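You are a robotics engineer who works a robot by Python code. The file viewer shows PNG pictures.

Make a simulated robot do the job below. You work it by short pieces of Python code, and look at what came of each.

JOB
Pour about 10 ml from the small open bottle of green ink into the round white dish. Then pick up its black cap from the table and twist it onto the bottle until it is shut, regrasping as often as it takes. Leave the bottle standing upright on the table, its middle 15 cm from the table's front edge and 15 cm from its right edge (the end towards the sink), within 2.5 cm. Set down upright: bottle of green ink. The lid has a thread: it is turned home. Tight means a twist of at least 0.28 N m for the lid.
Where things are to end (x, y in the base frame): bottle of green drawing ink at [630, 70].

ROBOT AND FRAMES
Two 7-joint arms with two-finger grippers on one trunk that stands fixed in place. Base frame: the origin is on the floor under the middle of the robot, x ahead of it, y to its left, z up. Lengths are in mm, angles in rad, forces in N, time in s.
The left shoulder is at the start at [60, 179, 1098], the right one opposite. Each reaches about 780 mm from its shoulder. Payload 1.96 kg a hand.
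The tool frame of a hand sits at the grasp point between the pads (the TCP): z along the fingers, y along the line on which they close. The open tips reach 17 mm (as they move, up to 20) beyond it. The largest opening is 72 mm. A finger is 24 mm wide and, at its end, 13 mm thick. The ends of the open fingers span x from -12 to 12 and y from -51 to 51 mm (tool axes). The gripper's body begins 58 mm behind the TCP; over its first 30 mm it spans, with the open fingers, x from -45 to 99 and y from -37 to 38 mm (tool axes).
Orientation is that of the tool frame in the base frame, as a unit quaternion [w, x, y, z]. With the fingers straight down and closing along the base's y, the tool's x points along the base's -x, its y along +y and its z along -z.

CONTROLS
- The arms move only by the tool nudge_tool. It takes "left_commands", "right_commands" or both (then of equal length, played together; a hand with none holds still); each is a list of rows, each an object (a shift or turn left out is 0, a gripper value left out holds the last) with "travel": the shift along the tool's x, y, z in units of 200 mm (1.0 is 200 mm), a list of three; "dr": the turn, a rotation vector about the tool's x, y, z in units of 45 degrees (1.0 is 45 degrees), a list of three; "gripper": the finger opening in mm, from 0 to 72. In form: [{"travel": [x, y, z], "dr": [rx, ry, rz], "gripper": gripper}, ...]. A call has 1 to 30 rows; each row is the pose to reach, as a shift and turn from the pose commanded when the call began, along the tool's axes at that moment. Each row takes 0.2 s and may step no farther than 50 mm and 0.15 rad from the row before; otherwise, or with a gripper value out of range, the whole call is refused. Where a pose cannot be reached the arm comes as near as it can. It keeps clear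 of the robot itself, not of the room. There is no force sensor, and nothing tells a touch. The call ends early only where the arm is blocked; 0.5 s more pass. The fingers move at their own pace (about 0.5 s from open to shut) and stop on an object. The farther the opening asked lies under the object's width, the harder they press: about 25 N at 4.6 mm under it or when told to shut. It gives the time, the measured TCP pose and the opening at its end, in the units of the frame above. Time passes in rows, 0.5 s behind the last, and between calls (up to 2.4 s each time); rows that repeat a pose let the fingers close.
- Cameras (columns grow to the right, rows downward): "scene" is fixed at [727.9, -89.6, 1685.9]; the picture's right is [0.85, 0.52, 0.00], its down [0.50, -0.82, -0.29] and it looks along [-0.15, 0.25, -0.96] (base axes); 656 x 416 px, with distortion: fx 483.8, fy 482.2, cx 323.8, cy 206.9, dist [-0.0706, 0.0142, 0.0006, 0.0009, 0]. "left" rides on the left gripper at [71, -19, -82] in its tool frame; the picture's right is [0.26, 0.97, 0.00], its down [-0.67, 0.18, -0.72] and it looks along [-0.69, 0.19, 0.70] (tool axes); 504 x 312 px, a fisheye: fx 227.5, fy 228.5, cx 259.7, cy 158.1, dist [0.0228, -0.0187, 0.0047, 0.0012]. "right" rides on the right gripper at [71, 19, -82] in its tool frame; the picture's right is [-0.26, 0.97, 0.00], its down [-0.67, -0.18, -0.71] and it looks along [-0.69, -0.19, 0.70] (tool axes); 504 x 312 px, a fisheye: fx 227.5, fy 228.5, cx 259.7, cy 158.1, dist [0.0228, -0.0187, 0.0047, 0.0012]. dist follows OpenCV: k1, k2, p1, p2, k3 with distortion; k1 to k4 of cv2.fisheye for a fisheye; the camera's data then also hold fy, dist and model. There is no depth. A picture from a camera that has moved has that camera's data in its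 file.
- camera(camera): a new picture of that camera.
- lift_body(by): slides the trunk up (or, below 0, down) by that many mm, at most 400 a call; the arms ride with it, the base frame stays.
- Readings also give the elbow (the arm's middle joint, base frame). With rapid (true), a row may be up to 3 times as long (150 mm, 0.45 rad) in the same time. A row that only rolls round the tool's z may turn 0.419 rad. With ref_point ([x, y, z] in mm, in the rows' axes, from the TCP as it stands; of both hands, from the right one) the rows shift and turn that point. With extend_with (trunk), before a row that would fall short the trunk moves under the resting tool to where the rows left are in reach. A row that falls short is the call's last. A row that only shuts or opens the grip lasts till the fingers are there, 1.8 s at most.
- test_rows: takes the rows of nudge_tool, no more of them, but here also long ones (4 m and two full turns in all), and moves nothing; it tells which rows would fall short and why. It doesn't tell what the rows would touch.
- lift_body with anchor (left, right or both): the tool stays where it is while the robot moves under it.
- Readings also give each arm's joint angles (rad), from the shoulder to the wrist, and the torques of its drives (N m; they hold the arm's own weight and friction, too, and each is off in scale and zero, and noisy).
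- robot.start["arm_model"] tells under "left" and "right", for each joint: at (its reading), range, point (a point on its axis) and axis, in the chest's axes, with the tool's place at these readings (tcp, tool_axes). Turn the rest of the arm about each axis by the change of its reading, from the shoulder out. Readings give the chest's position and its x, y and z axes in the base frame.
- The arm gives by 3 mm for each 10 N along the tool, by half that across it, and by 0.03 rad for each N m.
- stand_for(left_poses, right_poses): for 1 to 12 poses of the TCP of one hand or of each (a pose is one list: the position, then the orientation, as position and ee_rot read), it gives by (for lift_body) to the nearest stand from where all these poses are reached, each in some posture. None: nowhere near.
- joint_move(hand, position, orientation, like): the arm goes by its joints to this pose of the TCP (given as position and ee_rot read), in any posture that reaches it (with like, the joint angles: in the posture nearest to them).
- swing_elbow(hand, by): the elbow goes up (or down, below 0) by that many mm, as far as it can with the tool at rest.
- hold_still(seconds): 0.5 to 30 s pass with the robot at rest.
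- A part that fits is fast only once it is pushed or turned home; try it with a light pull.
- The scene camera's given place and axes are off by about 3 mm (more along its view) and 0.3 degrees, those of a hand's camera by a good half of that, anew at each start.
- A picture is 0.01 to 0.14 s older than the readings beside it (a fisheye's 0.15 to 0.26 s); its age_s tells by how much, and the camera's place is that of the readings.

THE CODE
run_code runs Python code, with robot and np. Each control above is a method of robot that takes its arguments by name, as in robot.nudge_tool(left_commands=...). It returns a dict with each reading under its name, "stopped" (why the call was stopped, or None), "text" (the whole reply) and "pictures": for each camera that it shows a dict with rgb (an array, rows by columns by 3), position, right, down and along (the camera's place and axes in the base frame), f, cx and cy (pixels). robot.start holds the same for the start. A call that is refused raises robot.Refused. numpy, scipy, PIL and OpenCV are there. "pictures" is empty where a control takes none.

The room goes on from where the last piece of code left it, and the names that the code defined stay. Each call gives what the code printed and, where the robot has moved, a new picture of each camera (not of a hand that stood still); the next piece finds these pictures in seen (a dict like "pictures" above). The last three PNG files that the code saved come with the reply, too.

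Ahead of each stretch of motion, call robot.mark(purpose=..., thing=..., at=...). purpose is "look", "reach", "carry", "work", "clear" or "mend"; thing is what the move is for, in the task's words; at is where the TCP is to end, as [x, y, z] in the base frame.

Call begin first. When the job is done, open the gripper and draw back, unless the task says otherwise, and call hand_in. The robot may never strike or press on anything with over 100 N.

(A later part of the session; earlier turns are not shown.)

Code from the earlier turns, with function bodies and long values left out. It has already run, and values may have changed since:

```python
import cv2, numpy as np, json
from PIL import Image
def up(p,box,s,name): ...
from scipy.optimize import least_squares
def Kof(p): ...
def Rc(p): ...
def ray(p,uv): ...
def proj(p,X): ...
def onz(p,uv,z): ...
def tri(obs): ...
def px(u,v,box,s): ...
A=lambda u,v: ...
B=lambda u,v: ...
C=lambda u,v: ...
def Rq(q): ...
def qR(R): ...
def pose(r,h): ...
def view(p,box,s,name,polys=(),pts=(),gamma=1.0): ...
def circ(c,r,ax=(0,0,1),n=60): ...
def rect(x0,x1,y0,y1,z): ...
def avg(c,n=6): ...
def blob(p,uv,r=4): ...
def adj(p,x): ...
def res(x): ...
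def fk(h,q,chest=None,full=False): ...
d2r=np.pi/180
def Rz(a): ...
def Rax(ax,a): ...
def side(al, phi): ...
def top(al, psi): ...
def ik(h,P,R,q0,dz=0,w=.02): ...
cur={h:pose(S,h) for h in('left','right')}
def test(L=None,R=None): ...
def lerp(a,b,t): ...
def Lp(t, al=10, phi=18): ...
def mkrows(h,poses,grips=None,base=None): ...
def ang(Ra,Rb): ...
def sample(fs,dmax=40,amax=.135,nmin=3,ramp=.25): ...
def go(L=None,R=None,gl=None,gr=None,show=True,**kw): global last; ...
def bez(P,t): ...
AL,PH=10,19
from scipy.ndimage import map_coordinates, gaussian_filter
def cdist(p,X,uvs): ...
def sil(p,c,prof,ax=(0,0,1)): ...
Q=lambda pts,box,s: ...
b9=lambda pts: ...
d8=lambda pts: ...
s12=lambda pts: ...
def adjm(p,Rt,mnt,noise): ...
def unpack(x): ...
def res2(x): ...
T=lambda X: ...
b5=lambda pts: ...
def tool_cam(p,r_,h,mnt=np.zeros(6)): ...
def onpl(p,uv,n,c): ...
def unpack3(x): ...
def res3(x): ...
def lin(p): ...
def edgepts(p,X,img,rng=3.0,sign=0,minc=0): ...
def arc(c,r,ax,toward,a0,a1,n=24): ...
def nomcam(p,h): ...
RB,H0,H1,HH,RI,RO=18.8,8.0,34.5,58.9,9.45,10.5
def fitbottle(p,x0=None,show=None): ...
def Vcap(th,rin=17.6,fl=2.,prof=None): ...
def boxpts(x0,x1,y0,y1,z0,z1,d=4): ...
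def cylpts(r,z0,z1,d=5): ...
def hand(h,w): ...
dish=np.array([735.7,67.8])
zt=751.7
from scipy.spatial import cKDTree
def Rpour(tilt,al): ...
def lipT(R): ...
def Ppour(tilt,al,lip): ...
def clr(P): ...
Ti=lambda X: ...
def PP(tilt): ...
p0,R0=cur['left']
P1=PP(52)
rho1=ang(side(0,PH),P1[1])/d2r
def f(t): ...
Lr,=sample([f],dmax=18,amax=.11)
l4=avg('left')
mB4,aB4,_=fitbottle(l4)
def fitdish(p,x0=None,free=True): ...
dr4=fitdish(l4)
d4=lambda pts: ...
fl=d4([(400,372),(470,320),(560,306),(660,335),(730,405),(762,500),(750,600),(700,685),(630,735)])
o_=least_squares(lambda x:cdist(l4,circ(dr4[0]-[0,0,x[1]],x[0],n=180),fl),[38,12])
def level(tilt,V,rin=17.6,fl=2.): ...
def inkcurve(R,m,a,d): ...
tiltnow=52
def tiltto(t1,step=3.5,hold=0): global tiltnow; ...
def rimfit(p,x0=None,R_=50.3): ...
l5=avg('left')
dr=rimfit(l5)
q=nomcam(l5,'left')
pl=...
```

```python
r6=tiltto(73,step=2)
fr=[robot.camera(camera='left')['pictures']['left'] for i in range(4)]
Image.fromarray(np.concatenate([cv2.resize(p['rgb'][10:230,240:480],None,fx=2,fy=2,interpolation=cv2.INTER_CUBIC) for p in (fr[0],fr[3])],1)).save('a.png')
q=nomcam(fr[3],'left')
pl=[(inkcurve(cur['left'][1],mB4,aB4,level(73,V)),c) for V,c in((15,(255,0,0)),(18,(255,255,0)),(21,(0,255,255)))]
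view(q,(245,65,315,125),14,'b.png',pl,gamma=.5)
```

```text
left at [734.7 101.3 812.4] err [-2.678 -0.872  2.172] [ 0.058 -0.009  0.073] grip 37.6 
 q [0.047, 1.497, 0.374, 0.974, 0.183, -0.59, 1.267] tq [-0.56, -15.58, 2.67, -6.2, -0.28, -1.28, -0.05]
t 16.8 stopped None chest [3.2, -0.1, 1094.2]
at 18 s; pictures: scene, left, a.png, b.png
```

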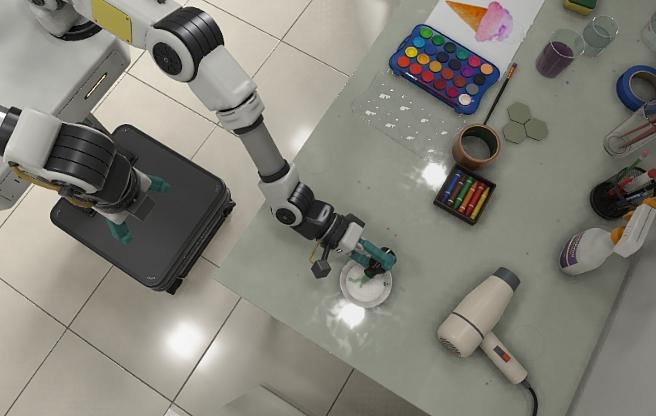

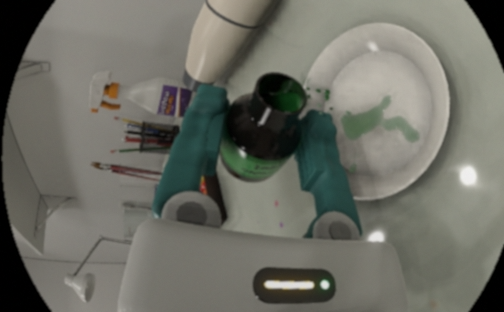

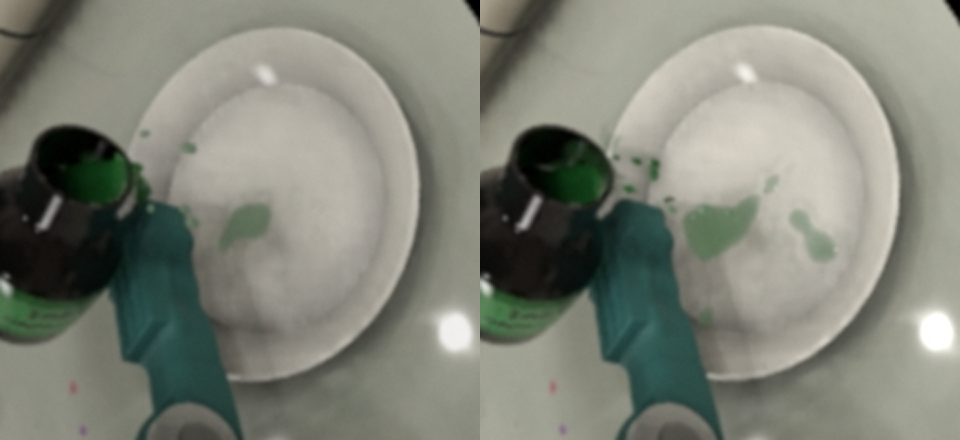

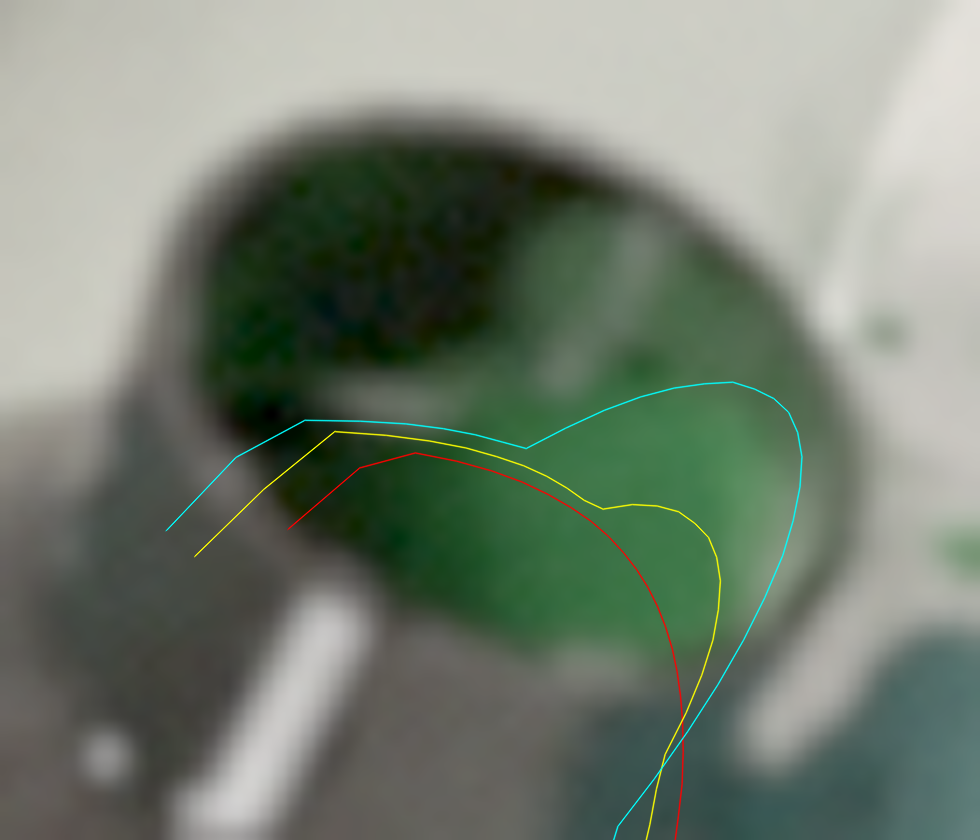

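```python
fr=[robot.camera(camera='left') for i in range(3)]
print([f['text'] for f in fr])
l6=fr[-1]['pictures']['left']
view(l6,(240,10,470,220),5,'a.png',gamma=.9)
s6=robot.camera(camera='scene')['pictures']['scene']
view(s6,(310,225,420,325),9,'b.png',gamma=.8)
```

```text
['taken', 'taken', 'taken']
at 19 s; pictures: a.png, b.png
```

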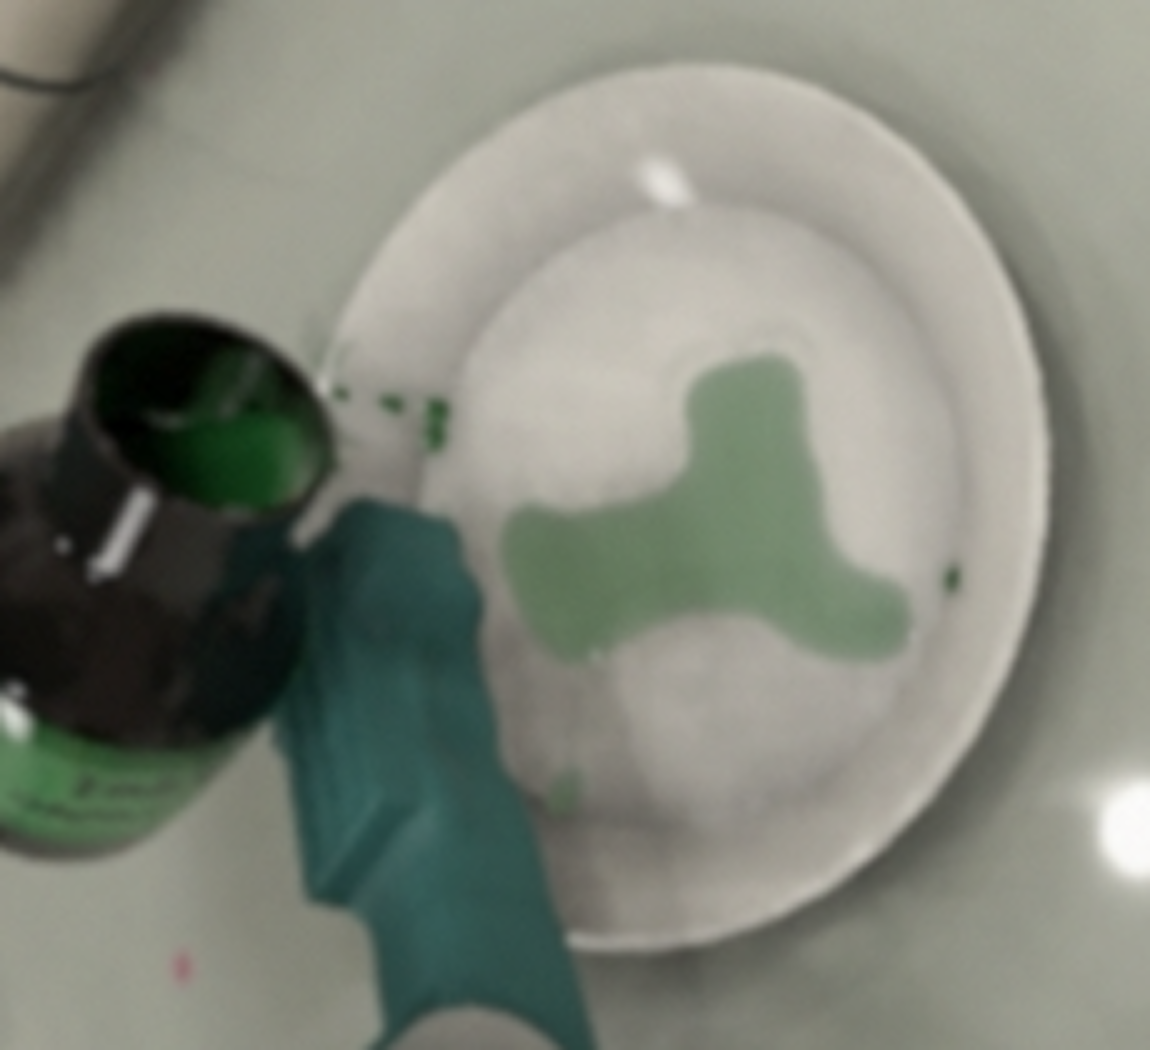

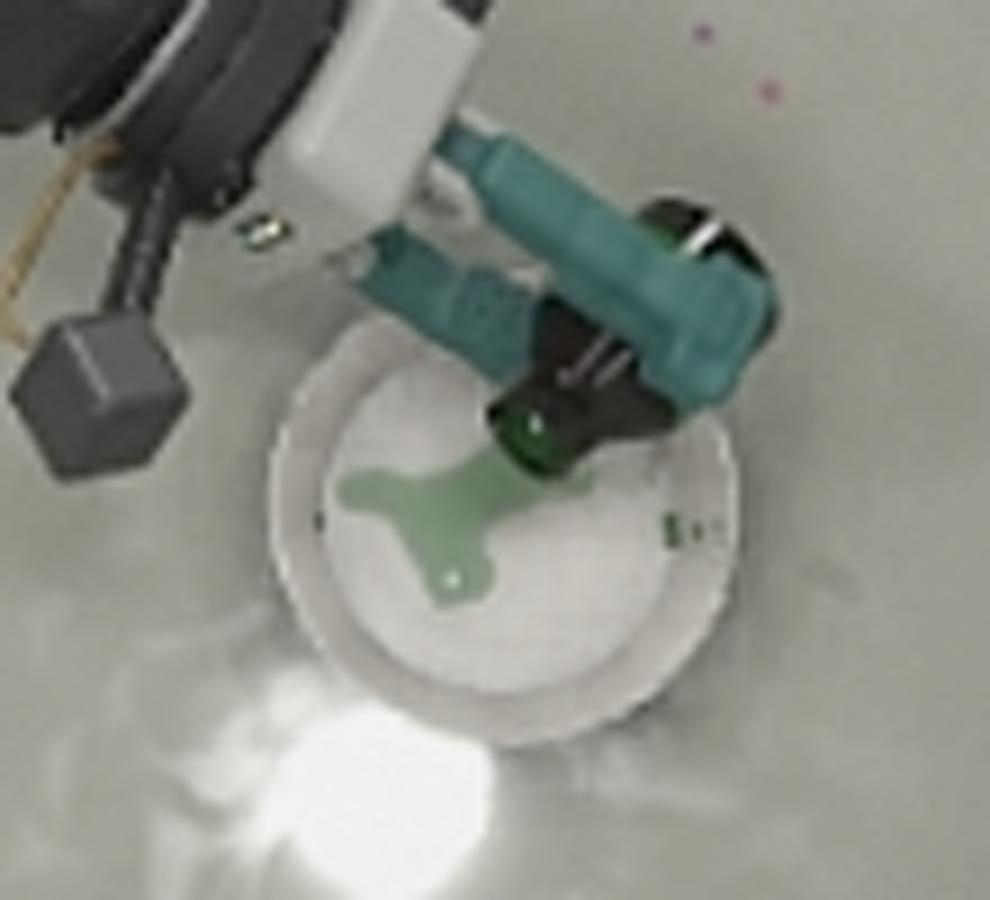

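```python
l6=avg('left',3); dr=rimfit(l6); print(dr)
def floormap(p,rim,dep=12.0,n=400,half=55):
    gx=np.linspace(-half,half,n); X,Y=np.meshgrid(gx,gx); W=np.stack([rim[0]-Y,rim[1]-X,np.full_like(X,rim[2]-dep)],-1).reshape(-1,3)
    uv=proj(p,W).reshape(n,n,2).astype(np.float32); return cv2.remap(p['f32'],uv[...,0],uv[...,1],cv2.INTER_CUBIC),np.hypot(X,Y),(gx[1]-gx[0])**2
dr5=rimfit(l5)
F0,rad,pa=floormap(l5,dr5[0]);F6,_,_=floormap(l6,dr[0])
def ab(F): return np.log(np.maximum(F[...,1],1)/np.maximum(F[...,0],1))
m=(ab(F6)>.1)&(ab(F6)<.45)&(rad<39)&(F6[...,2]<F6[...,0]+3); print('area',m.sum()*pa,'abs',np.median(ab(F6)[m]),np.median(F6[m],0),np.median(F0[m],0))
Image.fromarray(np.clip(np.concatenate([F0,F6,np.repeat(m[...,None]*255,3,2)],1),0,255).astype(np.uint8)).save('a.png')
dish=np.array([738.,68.5]); zt=750.
dishpts=np.concatenate([circ([*dish,zt+h],np.interp(h,[5,17.4],[38,50.3]),n=120) for h in np.linspace(5,17.4,5)]+[circ([*dish,zt+5],rr,n=60) for rr in range(4,38,4)]); dtree=cKDTree(dishpts)
for tilt in(75,80,84):
  for hl in(44,47,50):
    print(tilt,hl,[clr(Ppour(tilt,0,[*(dish+[dx,dy]),zt+hl])) for dx,dy in((0,2),(3,0),(3,-3))])
```

```text
(array([738.509,  67.15 , 766.602]), np.float64(0.09418470927674781), 96)
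area 930.9797049013698 abs 0.173299 [107.255 126.807 100.937] [178.146 173.941 163.986]
75 44 [(np.float64(2.0), np.float64(10.5)), (np.float64(2.6), np.float64(10.5)), (np.float64(3.9), np.float64(10.5))]
75 47 [(np.float64(3.2), np.float64(13.5)), (np.float64(4.2), np.float64(13.5)), (np.float64(6.2), np.float64(13.5))]
75 50 [(np.float64(5.7), np.float64(16.5)), (np.float64(6.3), np.float64(16.5)), (np.float64(8.1), np.float64(16.5))]
80 44 [(np.float64(2.6), np.float64(14.1)), (np.float64(3.1), np.float64(14.1)), (np.float64(4.4), np.float64(14.1))]
80 47 [(np.float64(3.8), np.float64(17.1)), (np.float64(4.7), np.float64(17.1)), (np.float64(6.8), np.float64(17.1))]
80 50 [(np.float64(6.2), np.float64(20.1)), (np.float64(6.9), np.float64(20.1)), (np.float64(8.6), np.float64(20.1))]
84 44 [(np.float64(3.0), np.float64(17.1)), (np.float64(3.4), np.float64(17.1)), (np.float64(5.3), np.float64(17.1))]
84 47 [(np.float64(4.6), np.float64(20.1)), (np.float64(5.5), np.float64(20.1)), (np.float64(7.3), np.float64(20.1))]
84 50 [(np.float64(6.8), np.float64(23.1)), (np.float64(7.5), np.float64(23.1)), (np.float64(9.4), np.float64(23.1))]
at 19 s; pictures: a.png
```

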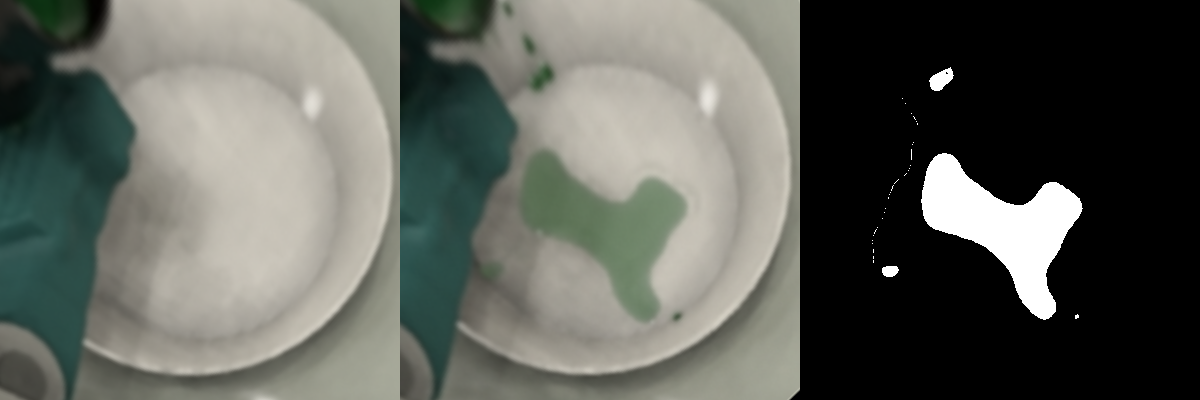

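```python
PPold=PP
def PP(tilt): return Ppour(tilt,0,[*(dish+[1.5,-3]),zt+np.interp(tilt,[40,50,60,70,75,80,90],[74,65,57,51,48.5,47.5,46])])
a=cur['left']; b=PP(73.5)
Lr=[lerp(a,b,.5),b]+[PP(t) for t in(75.3,77.2,79)]
print([clr(P) for P in Lr])
r7=go(L=Lr); tiltnow=79
fr=[robot.camera(camera='left')['pictures']['left'] for i in range(6)]
Image.fromarray(np.concatenate([cv2.resize(p['rgb'][0:220,240:480],None,fx=2,fy=2,interpolation=cv2.INTER_CUBIC) for p in (fr[0],fr[2],fr[5])],1)).save('a.png')
```

```text
[(np.float64(9.4), np.float64(18.3)), (np.float64(7.4), np.float64(14.7)), (np.float64(7.6), np.float64(15.1)), (np.float64(7.3), np.float64(16.1)), (np.float64(7.3), np.float64(17.0))]
left at [738.7  98.3 806.4] err [-3.376  0.986  1.778] [-0.169  0.234 -0.197] grip 37.6 
 q [0.007, 1.529, 0.33, 0.909, 0.204, -0.56, 1.183] tq [-1.14, -16.65, 2.4, -5.86, -0.29, -1.15, -0.07]
t 20.7 stopped None chest [3.2, -0.1, 1094.1]
at 22 s; pictures: scene, left, a.png
```

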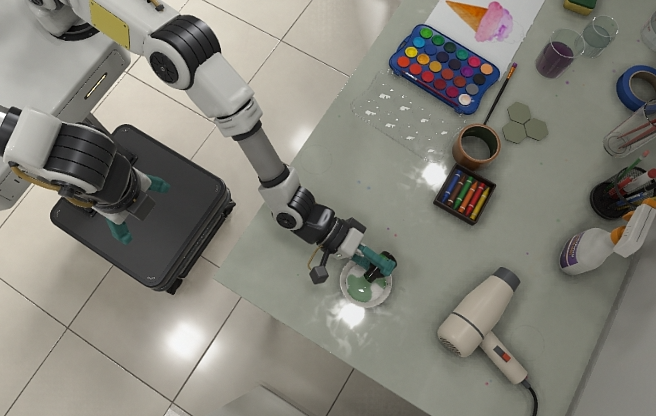

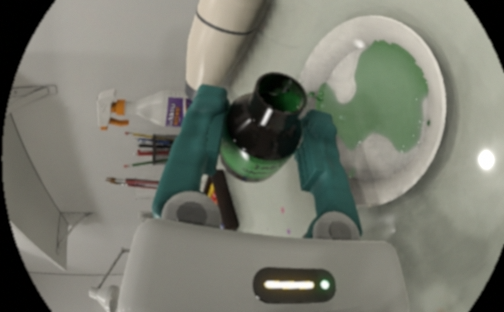

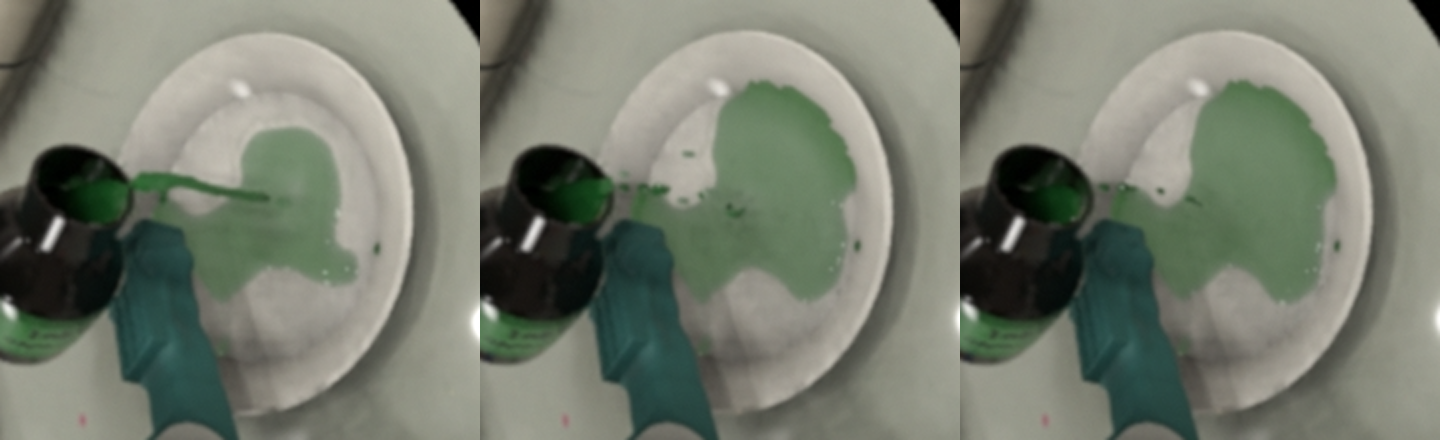

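```python
_=avg('left',3); l7=avg('left',3); dr7=rimfit(l7); print(dr7)
F7,_,_=floormap(l7,dr7[0])
m7=(ab(F7)>.1)&(ab(F7)<.5)&(rad<45)&(F7[...,2]<F7[...,0]+3); print('area',m7.sum()*pa,'abs',np.median(ab(F7)[m7]),np.median(F7[m7],0))
import matplotlib; matplotlib.use('Agg'); import matplotlib.pyplot as plt
fig,ax=plt.subplots(1,3,figsize=(15,5)); ax[0].imshow(F7.clip(0,255).astype(np.uint8)); ax[1].imshow(ab(F6),vmin=.12,vmax=.35); im=ax[2].imshow(ab(F7),vmin=.12,vmax=.35); plt.colorbar(im); plt.tight_layout(); plt.savefig('a.png',dpi=90); plt.close()
view(l7,(240,0,470,220),5,'b.png',gamma=.9)
s7=avg('scene',2); view(s7,(310,225,420,325),9,'c.png',gamma=.8)
```

```text
(array([739.386,  66.792, 766.265]), np.float64(0.1115917487346933), 94)
area 2782.602496215532 abs 0.21587288 [ 97.42  121.231  91.137]
Traceback (most recent call last):
  File "code26", line 4, in <module>
    import matplotlib; matplotlib.use('Agg'); import matplotlib.pyplot as plt
    ^^^^^^^^^^^^^^^^^
ModuleNotFoundError: No module named 'matplotlib'
at 22 s; pictures: none, as the robot has not moved
```

```python
def cm(A_,a,b): return cv2.applyColorMap((np.clip((A_-a)/(b-a),0,1)*255).astype(np.uint8),cv2.COLORMAP_JET)[...,::-1]
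Image.fromarray(np.concatenate([F7.clip(0,255).astype(np.uint8),cm(ab(F6),.1,.35),cm(ab(F7),.1,.35)],1)).save('a.png')
view(l7,(240,0,470,220),5,'b.png',gamma=.9)
s7=avg('scene',2); view(s7,(310,225,420,325),9,'c.png',gamma=.8)
print(np.median(ab(F0)[m7]),ab(F6)[m].mean(),ab(F7)[m7].mean())
```

```text
-0.024377756 0.1728864 0.21706858
at 22 s; pictures: a.png, b.png, c.png
```

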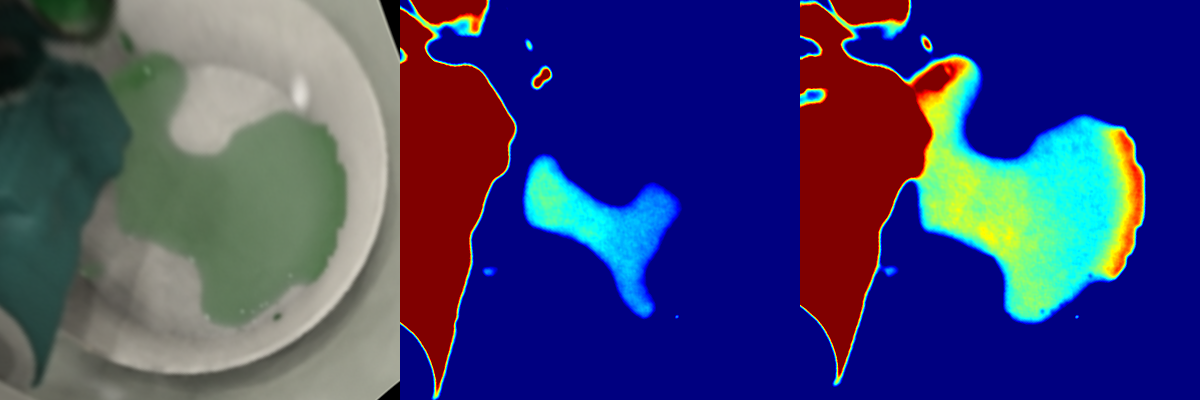

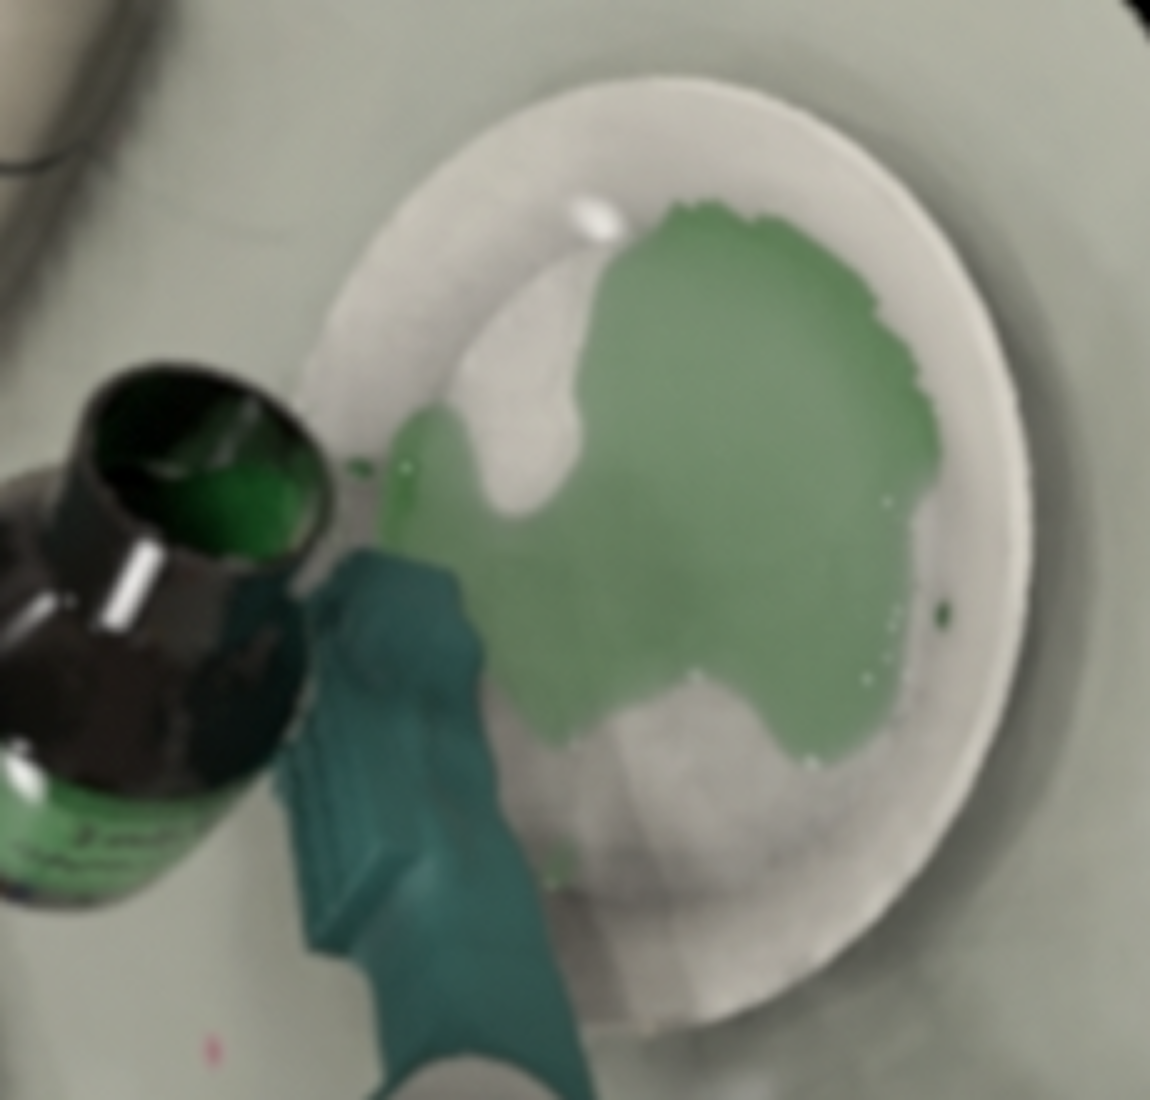

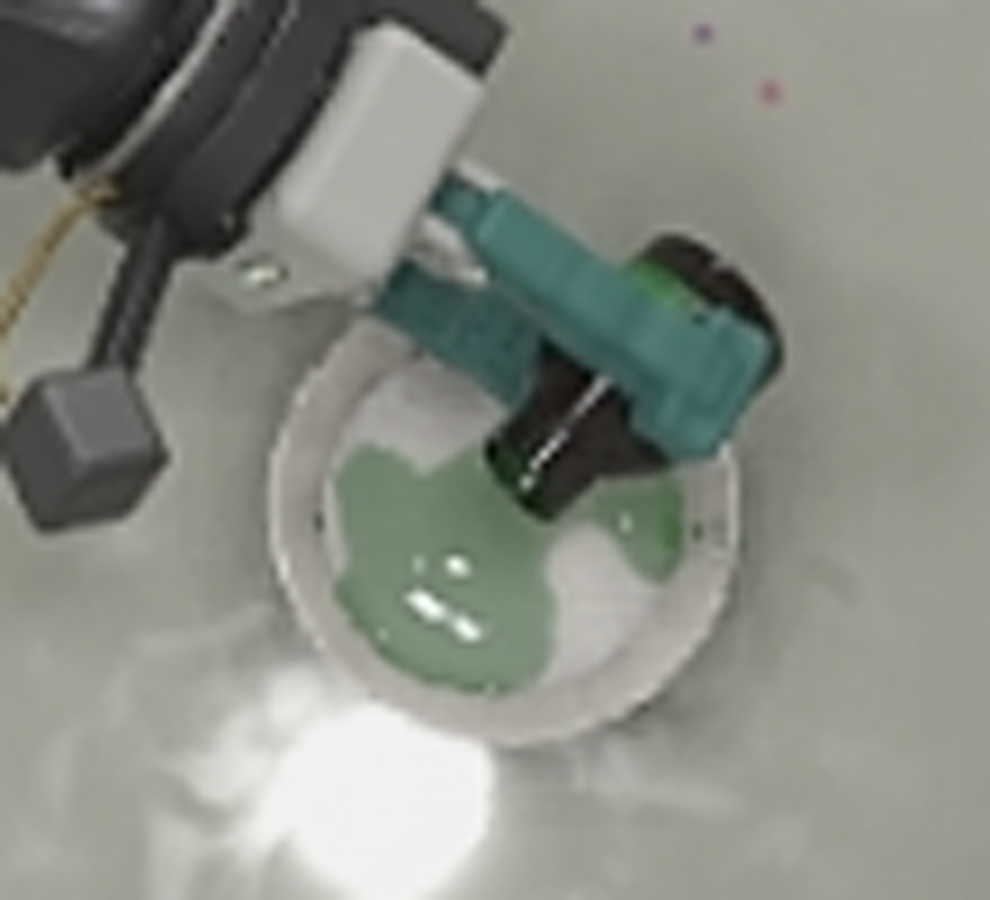

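```python
def inkarea(p,name=None):
    if 'f32' not in p: p=dict(p,f32=p['rgb'].astype(np.float32))
    d=rimfit(p); F,_,_=floormap(p,d[0]); F=cv2.GaussianBlur(F,(0,0),1.5); a=ab(F); mm=(a>.1)&(a<.5)&(rad<45)&(F[...,2]<F[...,0]+3)
    if name: Image.fromarray(np.concatenate([F.clip(0,255).astype(np.uint8),cm(a,.1,.35)],1)).save(name)
    return round(mm.sum()*pa),round(float(a[mm].mean()+.024),3),round(float((a[mm]+.024).sum()*pa))
print(inkarea(l6),inkarea(l7),inkarea(avg('left',2)))
r8=tiltto(81.4,step=1.3)
fr=[robot.camera(camera='left')['pictures']['left'] for i in range(8)]
print([inkarea(p) for p in fr])
Image.fromarray(np.concatenate([cv2.resize(p['rgb'][0:220,240:480],None,fx=2,fy=2,interpolation=cv2.INTER_CUBIC) for p in (fr[0],fr[3],fr[7])],1)).save('a.png')
inkarea(fr[-1],'b.png')
```

```text
(927, 0.196, 182) (2776, 0.24, 667) (2781, 0.243, 675)
left at [741.4  97.6 807. ] err [-1.023  0.621  1.403] [-0.016 -0.003 -0.116] grip 37.6 
 q [-0.003, 1.525, 0.311, 0.908, 0.213, -0.56, 1.147] tq [-0.46, -15.9, 1.87, -6.45, -0.25, -1.21, -0.04]
t 23.0 stopped None chest [3.1, -0.2, 1094.2]
[(3385, 0.269, 911), (3691, 0.266, 983), (3854, 0.268, 1032), (3901, 0.268, 1047), (3939, 0.265, 1046), (4070, 0.27, 1099), (4160, 0.271, 1126), (4228, 0.272, 1150)]
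at 25 s; pictures: scene, a.png, b.png
```

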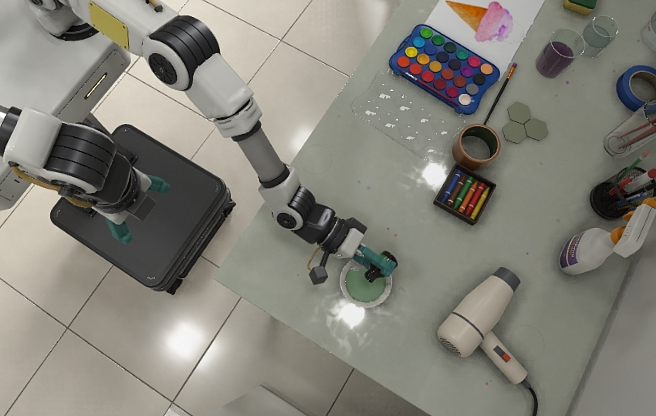

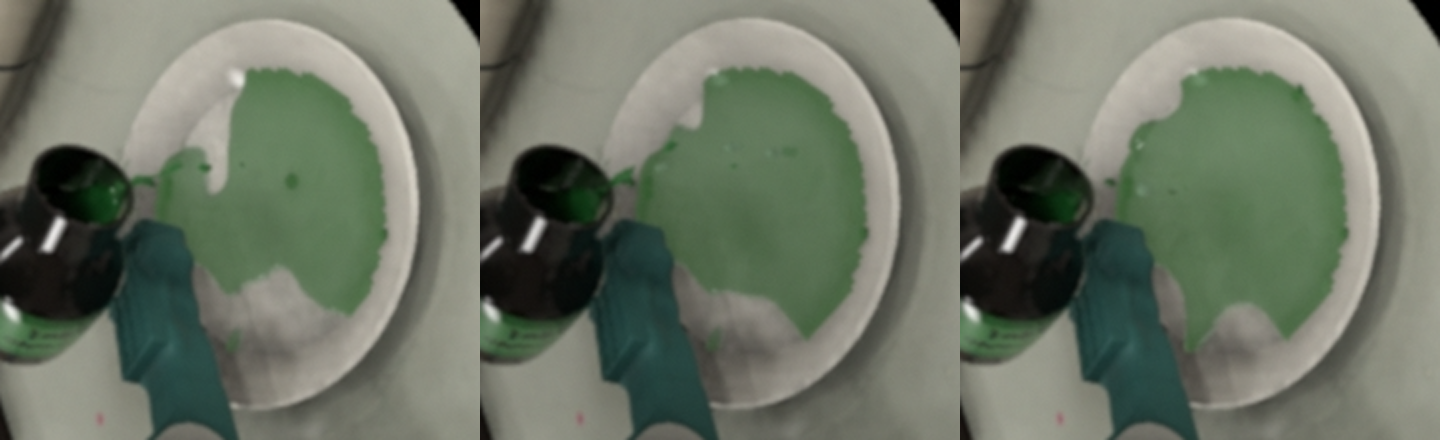

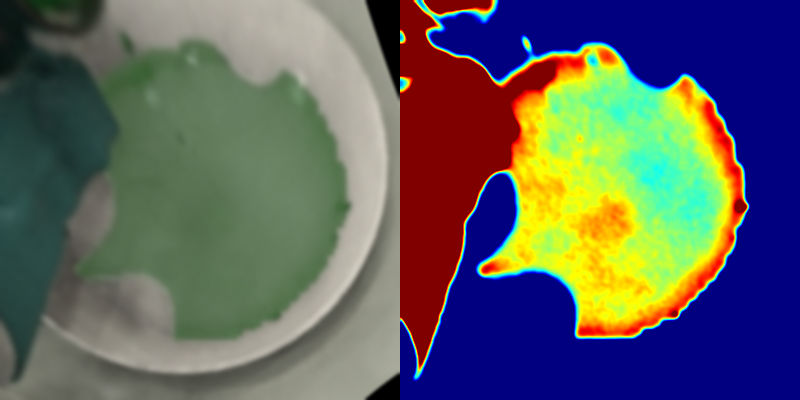

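```python
r9=go(L=[PP(76),PP(71),PP(67)]); tiltnow=67
fr=[robot.camera(camera='left')['pictures']['left'] for i in range(4)]
print([inkarea(p) for p in fr])
l9=avg('left',6); print(inkarea(l9,'b.png'))
view(l9,(240,10,470,230),5,'a.png',gamma=.9)
s9=avg('scene',4); view(s9,(310,225,420,325),9,'c.png',gamma=.8)
```

```text
left at [737.7  98.1 803.9] err [-2.553  0.072  1.177] [ 0.239 -0.004 -0.115] grip 37.6 
 q [0.056, 1.548, 0.422, 0.92, 0.171, -0.579, 1.332] tq [0.03, -16.06, 3.19, -5.52, -0.37, -1.12, -0.02]
t 25.7 stopped None chest [3.1, -0.1, 1094.2]
[(3660, 0.244, 892), (3668, 0.239, 878), (380, 0.365, 139), (413, 0.375, 155)]
(368, 0.361, 133)
at 26 s; pictures: scene, left, b.png, a.png, c.png
```

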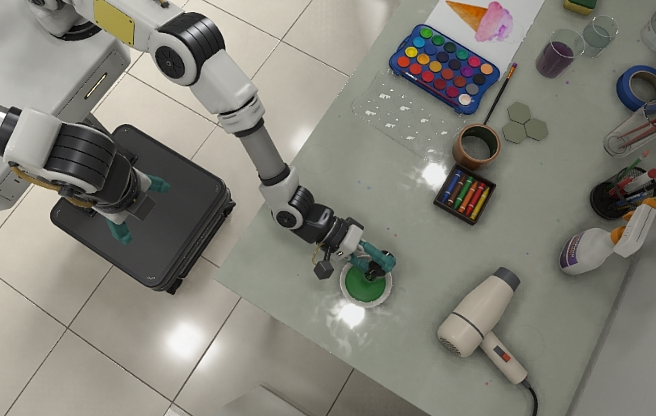

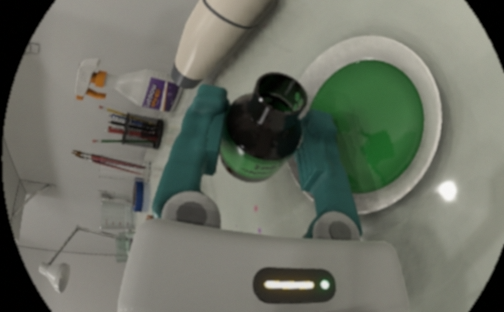

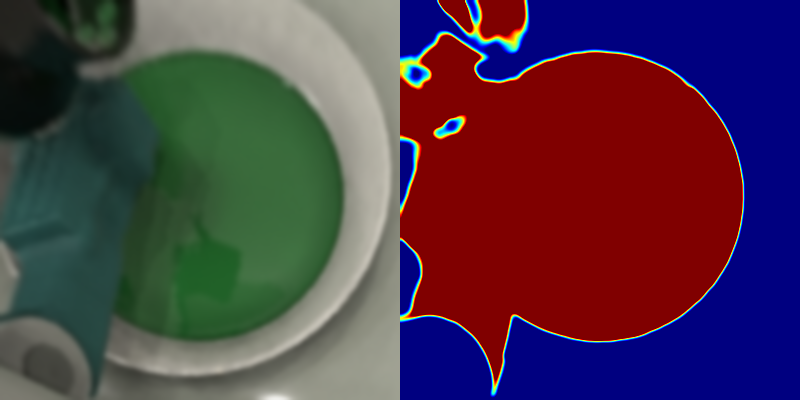

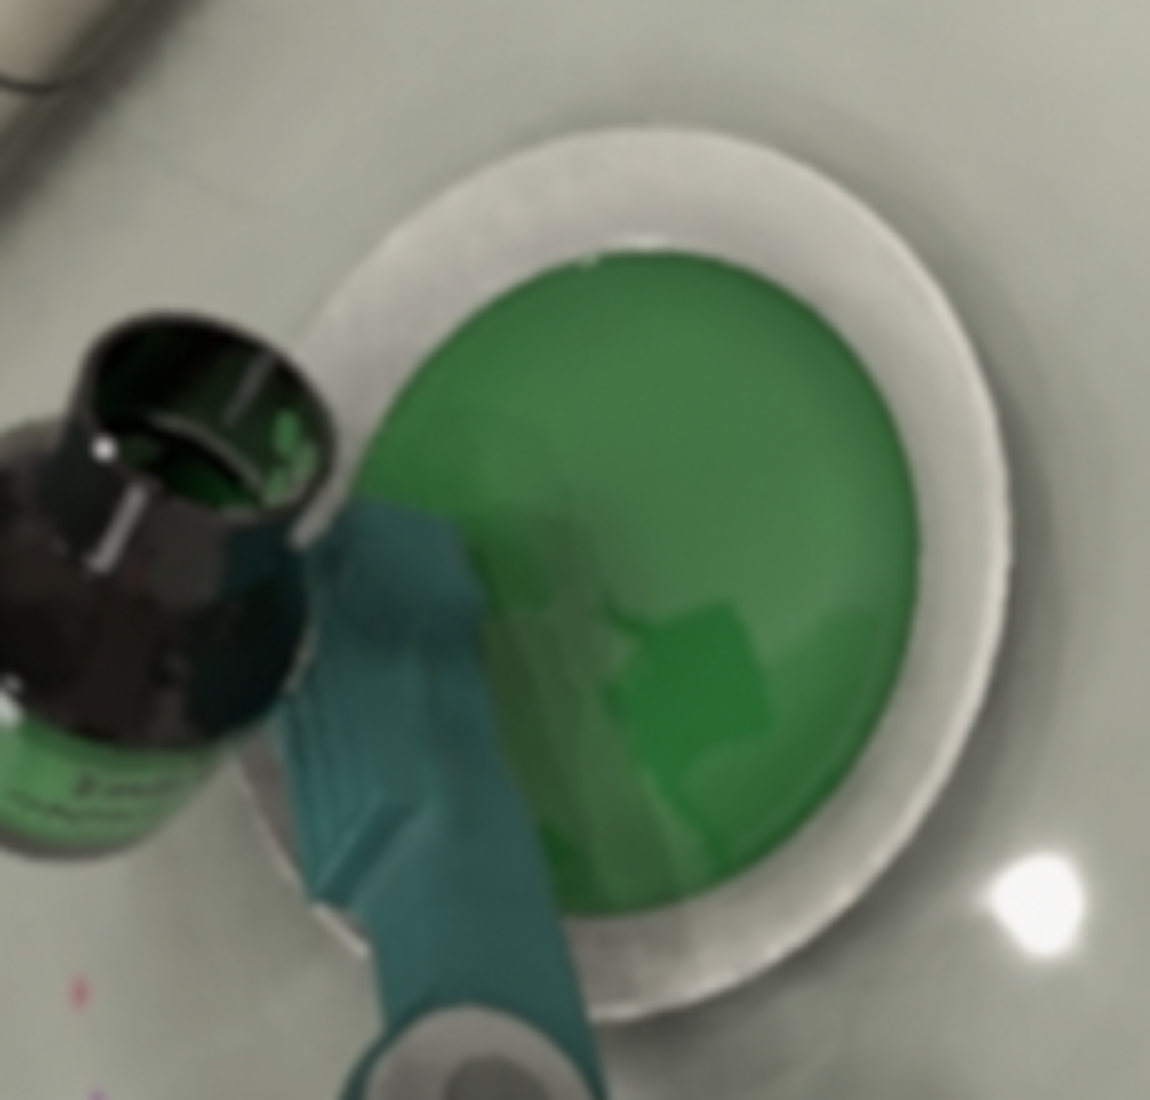

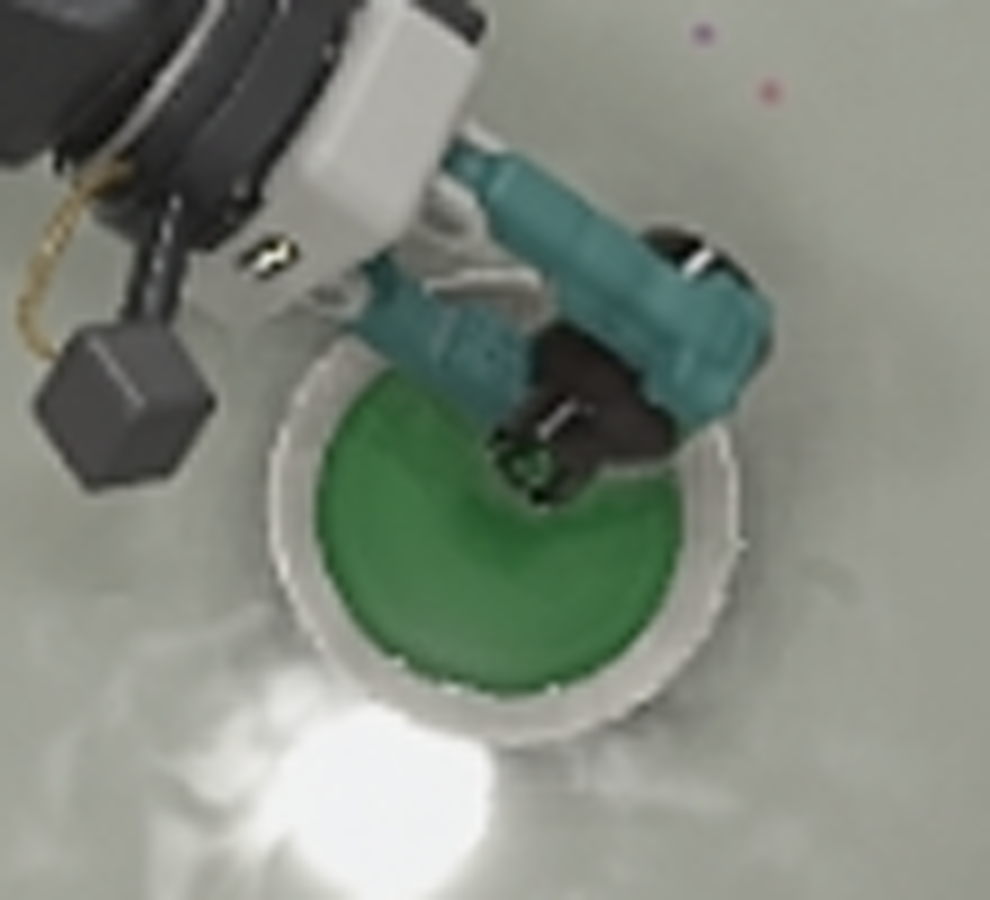

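```python
def radial_edges(p,c,r_,rng,img,sign,thr,vmax=218,maskf=None):
    X=circ(c,r_,n=150); uv=proj(p,X); c0=proj(p,c)[0]; es=[]
    for u in uv:
        if u[1]>vmax or (maskf is not None and maskf[int(u[1]),int(u[0])]): continue
        n=(u-c0)/np.linalg.norm(u-c0); s=np.arange(-rng,rng+.01,.1); pts=u+np.outer(s,n)
        v=map_coordinates(img,[pts[:,1],pts[:,0]],order=3,prefilter=False); gd=sign*np.gradient(v,.1); j=gd.argmax()
        if 0<j<len(s)-1 and gd[j]>thr: es.append(pts[j])
    return np.array(es)
f=l5['f32']; fmask=cv2.dilate((((f[...,1]-f[...,0])>18)|(f.mean(2)<70)).astype(np.uint8),np.ones((9,9)))
def rimfit2(p):
    x=np.array([739,67.,766.5]); g_=gaussian_filter(p['f32'].mean(2),.5)
    for rng in(6,3,2):
        e=radial_edges(p,x,50.3,rng,g_,-1,3,maskf=fmask); o_=least_squares(lambda x:cdist(p,circ(x,50.3,n=300),e),x,loss='cauchy',f_scale=.3); x=o_.x
    return x
def ringfit(p,rim,img,sign,thr,x=(38,12)):
    for rng in(5,2.5):
        e=radial_edges(p,rim-[0,0,x[1]],x[0],rng,img,sign,thr,maskf=fmask); o_=least_squares(lambda x:cdist(p,circ(rim-[0,0,x[1]],x[0],n=300),e),x,loss='cauchy',f_scale=.3); x=o_.x
    return x,len(e),np.median(np.abs(o_.fun))
for nm,p in(('l4',l4),('l5',l5),('l6',l6)):
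    rim=rimfit2(p); print(nm,rim,'crease',ringfit(p,rim,gaussian_filter(p['f32'].mean(2),.7),-1,1))
rim9=rimfit2(l9)
for gam in(1,2.2):
    print('pool',rim9,ringfit(l9,rim9,255*(gaussian_filter(l9['f32'][...,0],.5)/255)**gam,1,3,(39.5,10)))
xp=ringfit(l9,rim9,gaussian_filter(l9['f32'][...,0],.5),1,3,(39.5,10))[0]
rim5=rimfit2(l5); xc=ringfit(l5,rim5,gaussian_filter(l5['f32'].mean(2),.7),-1,1)[0]
view(l9,(280,20,460,225),5,'a.png',[(circ(rim9,50.3,n=120),(255,0,0)),(circ(rim9-[0,0,xp[1]],xp[0],n=120),(255,255,0)),(circ(rim9-[0,0,xc[1]],xc[0],n=120),(0,0,255))])
q=dict(l5); q['rgb']=np.clip((l5['f32']-140)*3.2,0,255).astype(np.uint8)
view(q,(280,20,460,225),5,'b.png',[(circ(rim5,50.3,n=120),(255,0,0)),(circ(rim5-[0,0,xp[1]],xp[0],n=120),(255,255,0)),(circ(rim5-[0,0,xc[1]],xc[0],n=120)[::1],(0,0,255))])
view(q,(280,20,460,225),5,'c.png')
```

```text
l4 [739.611  67.855 767.265] crease (array([37.602, 12.823]), 85, np.float64(0.23634280796580126))
l5 [738.911  67.356 766.668] crease (array([37.611, 12.874]), 91, np.float64(0.2007202146451374))
l6 [738.526  67.146 766.592] crease (array([37.651, 12.734]), 99, np.float64(0.21211111713943098))
pool [740.543  65.815 767.724] (array([39.489, 10.162]), 99, np.float64(0.09249291673262837))
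pool [740.543  65.815 767.724] (array([39.762,  9.98 ]), 99, np.float64(0.09712725994652022))
at 26 s; pictures: a.png, b.png, c.png
```

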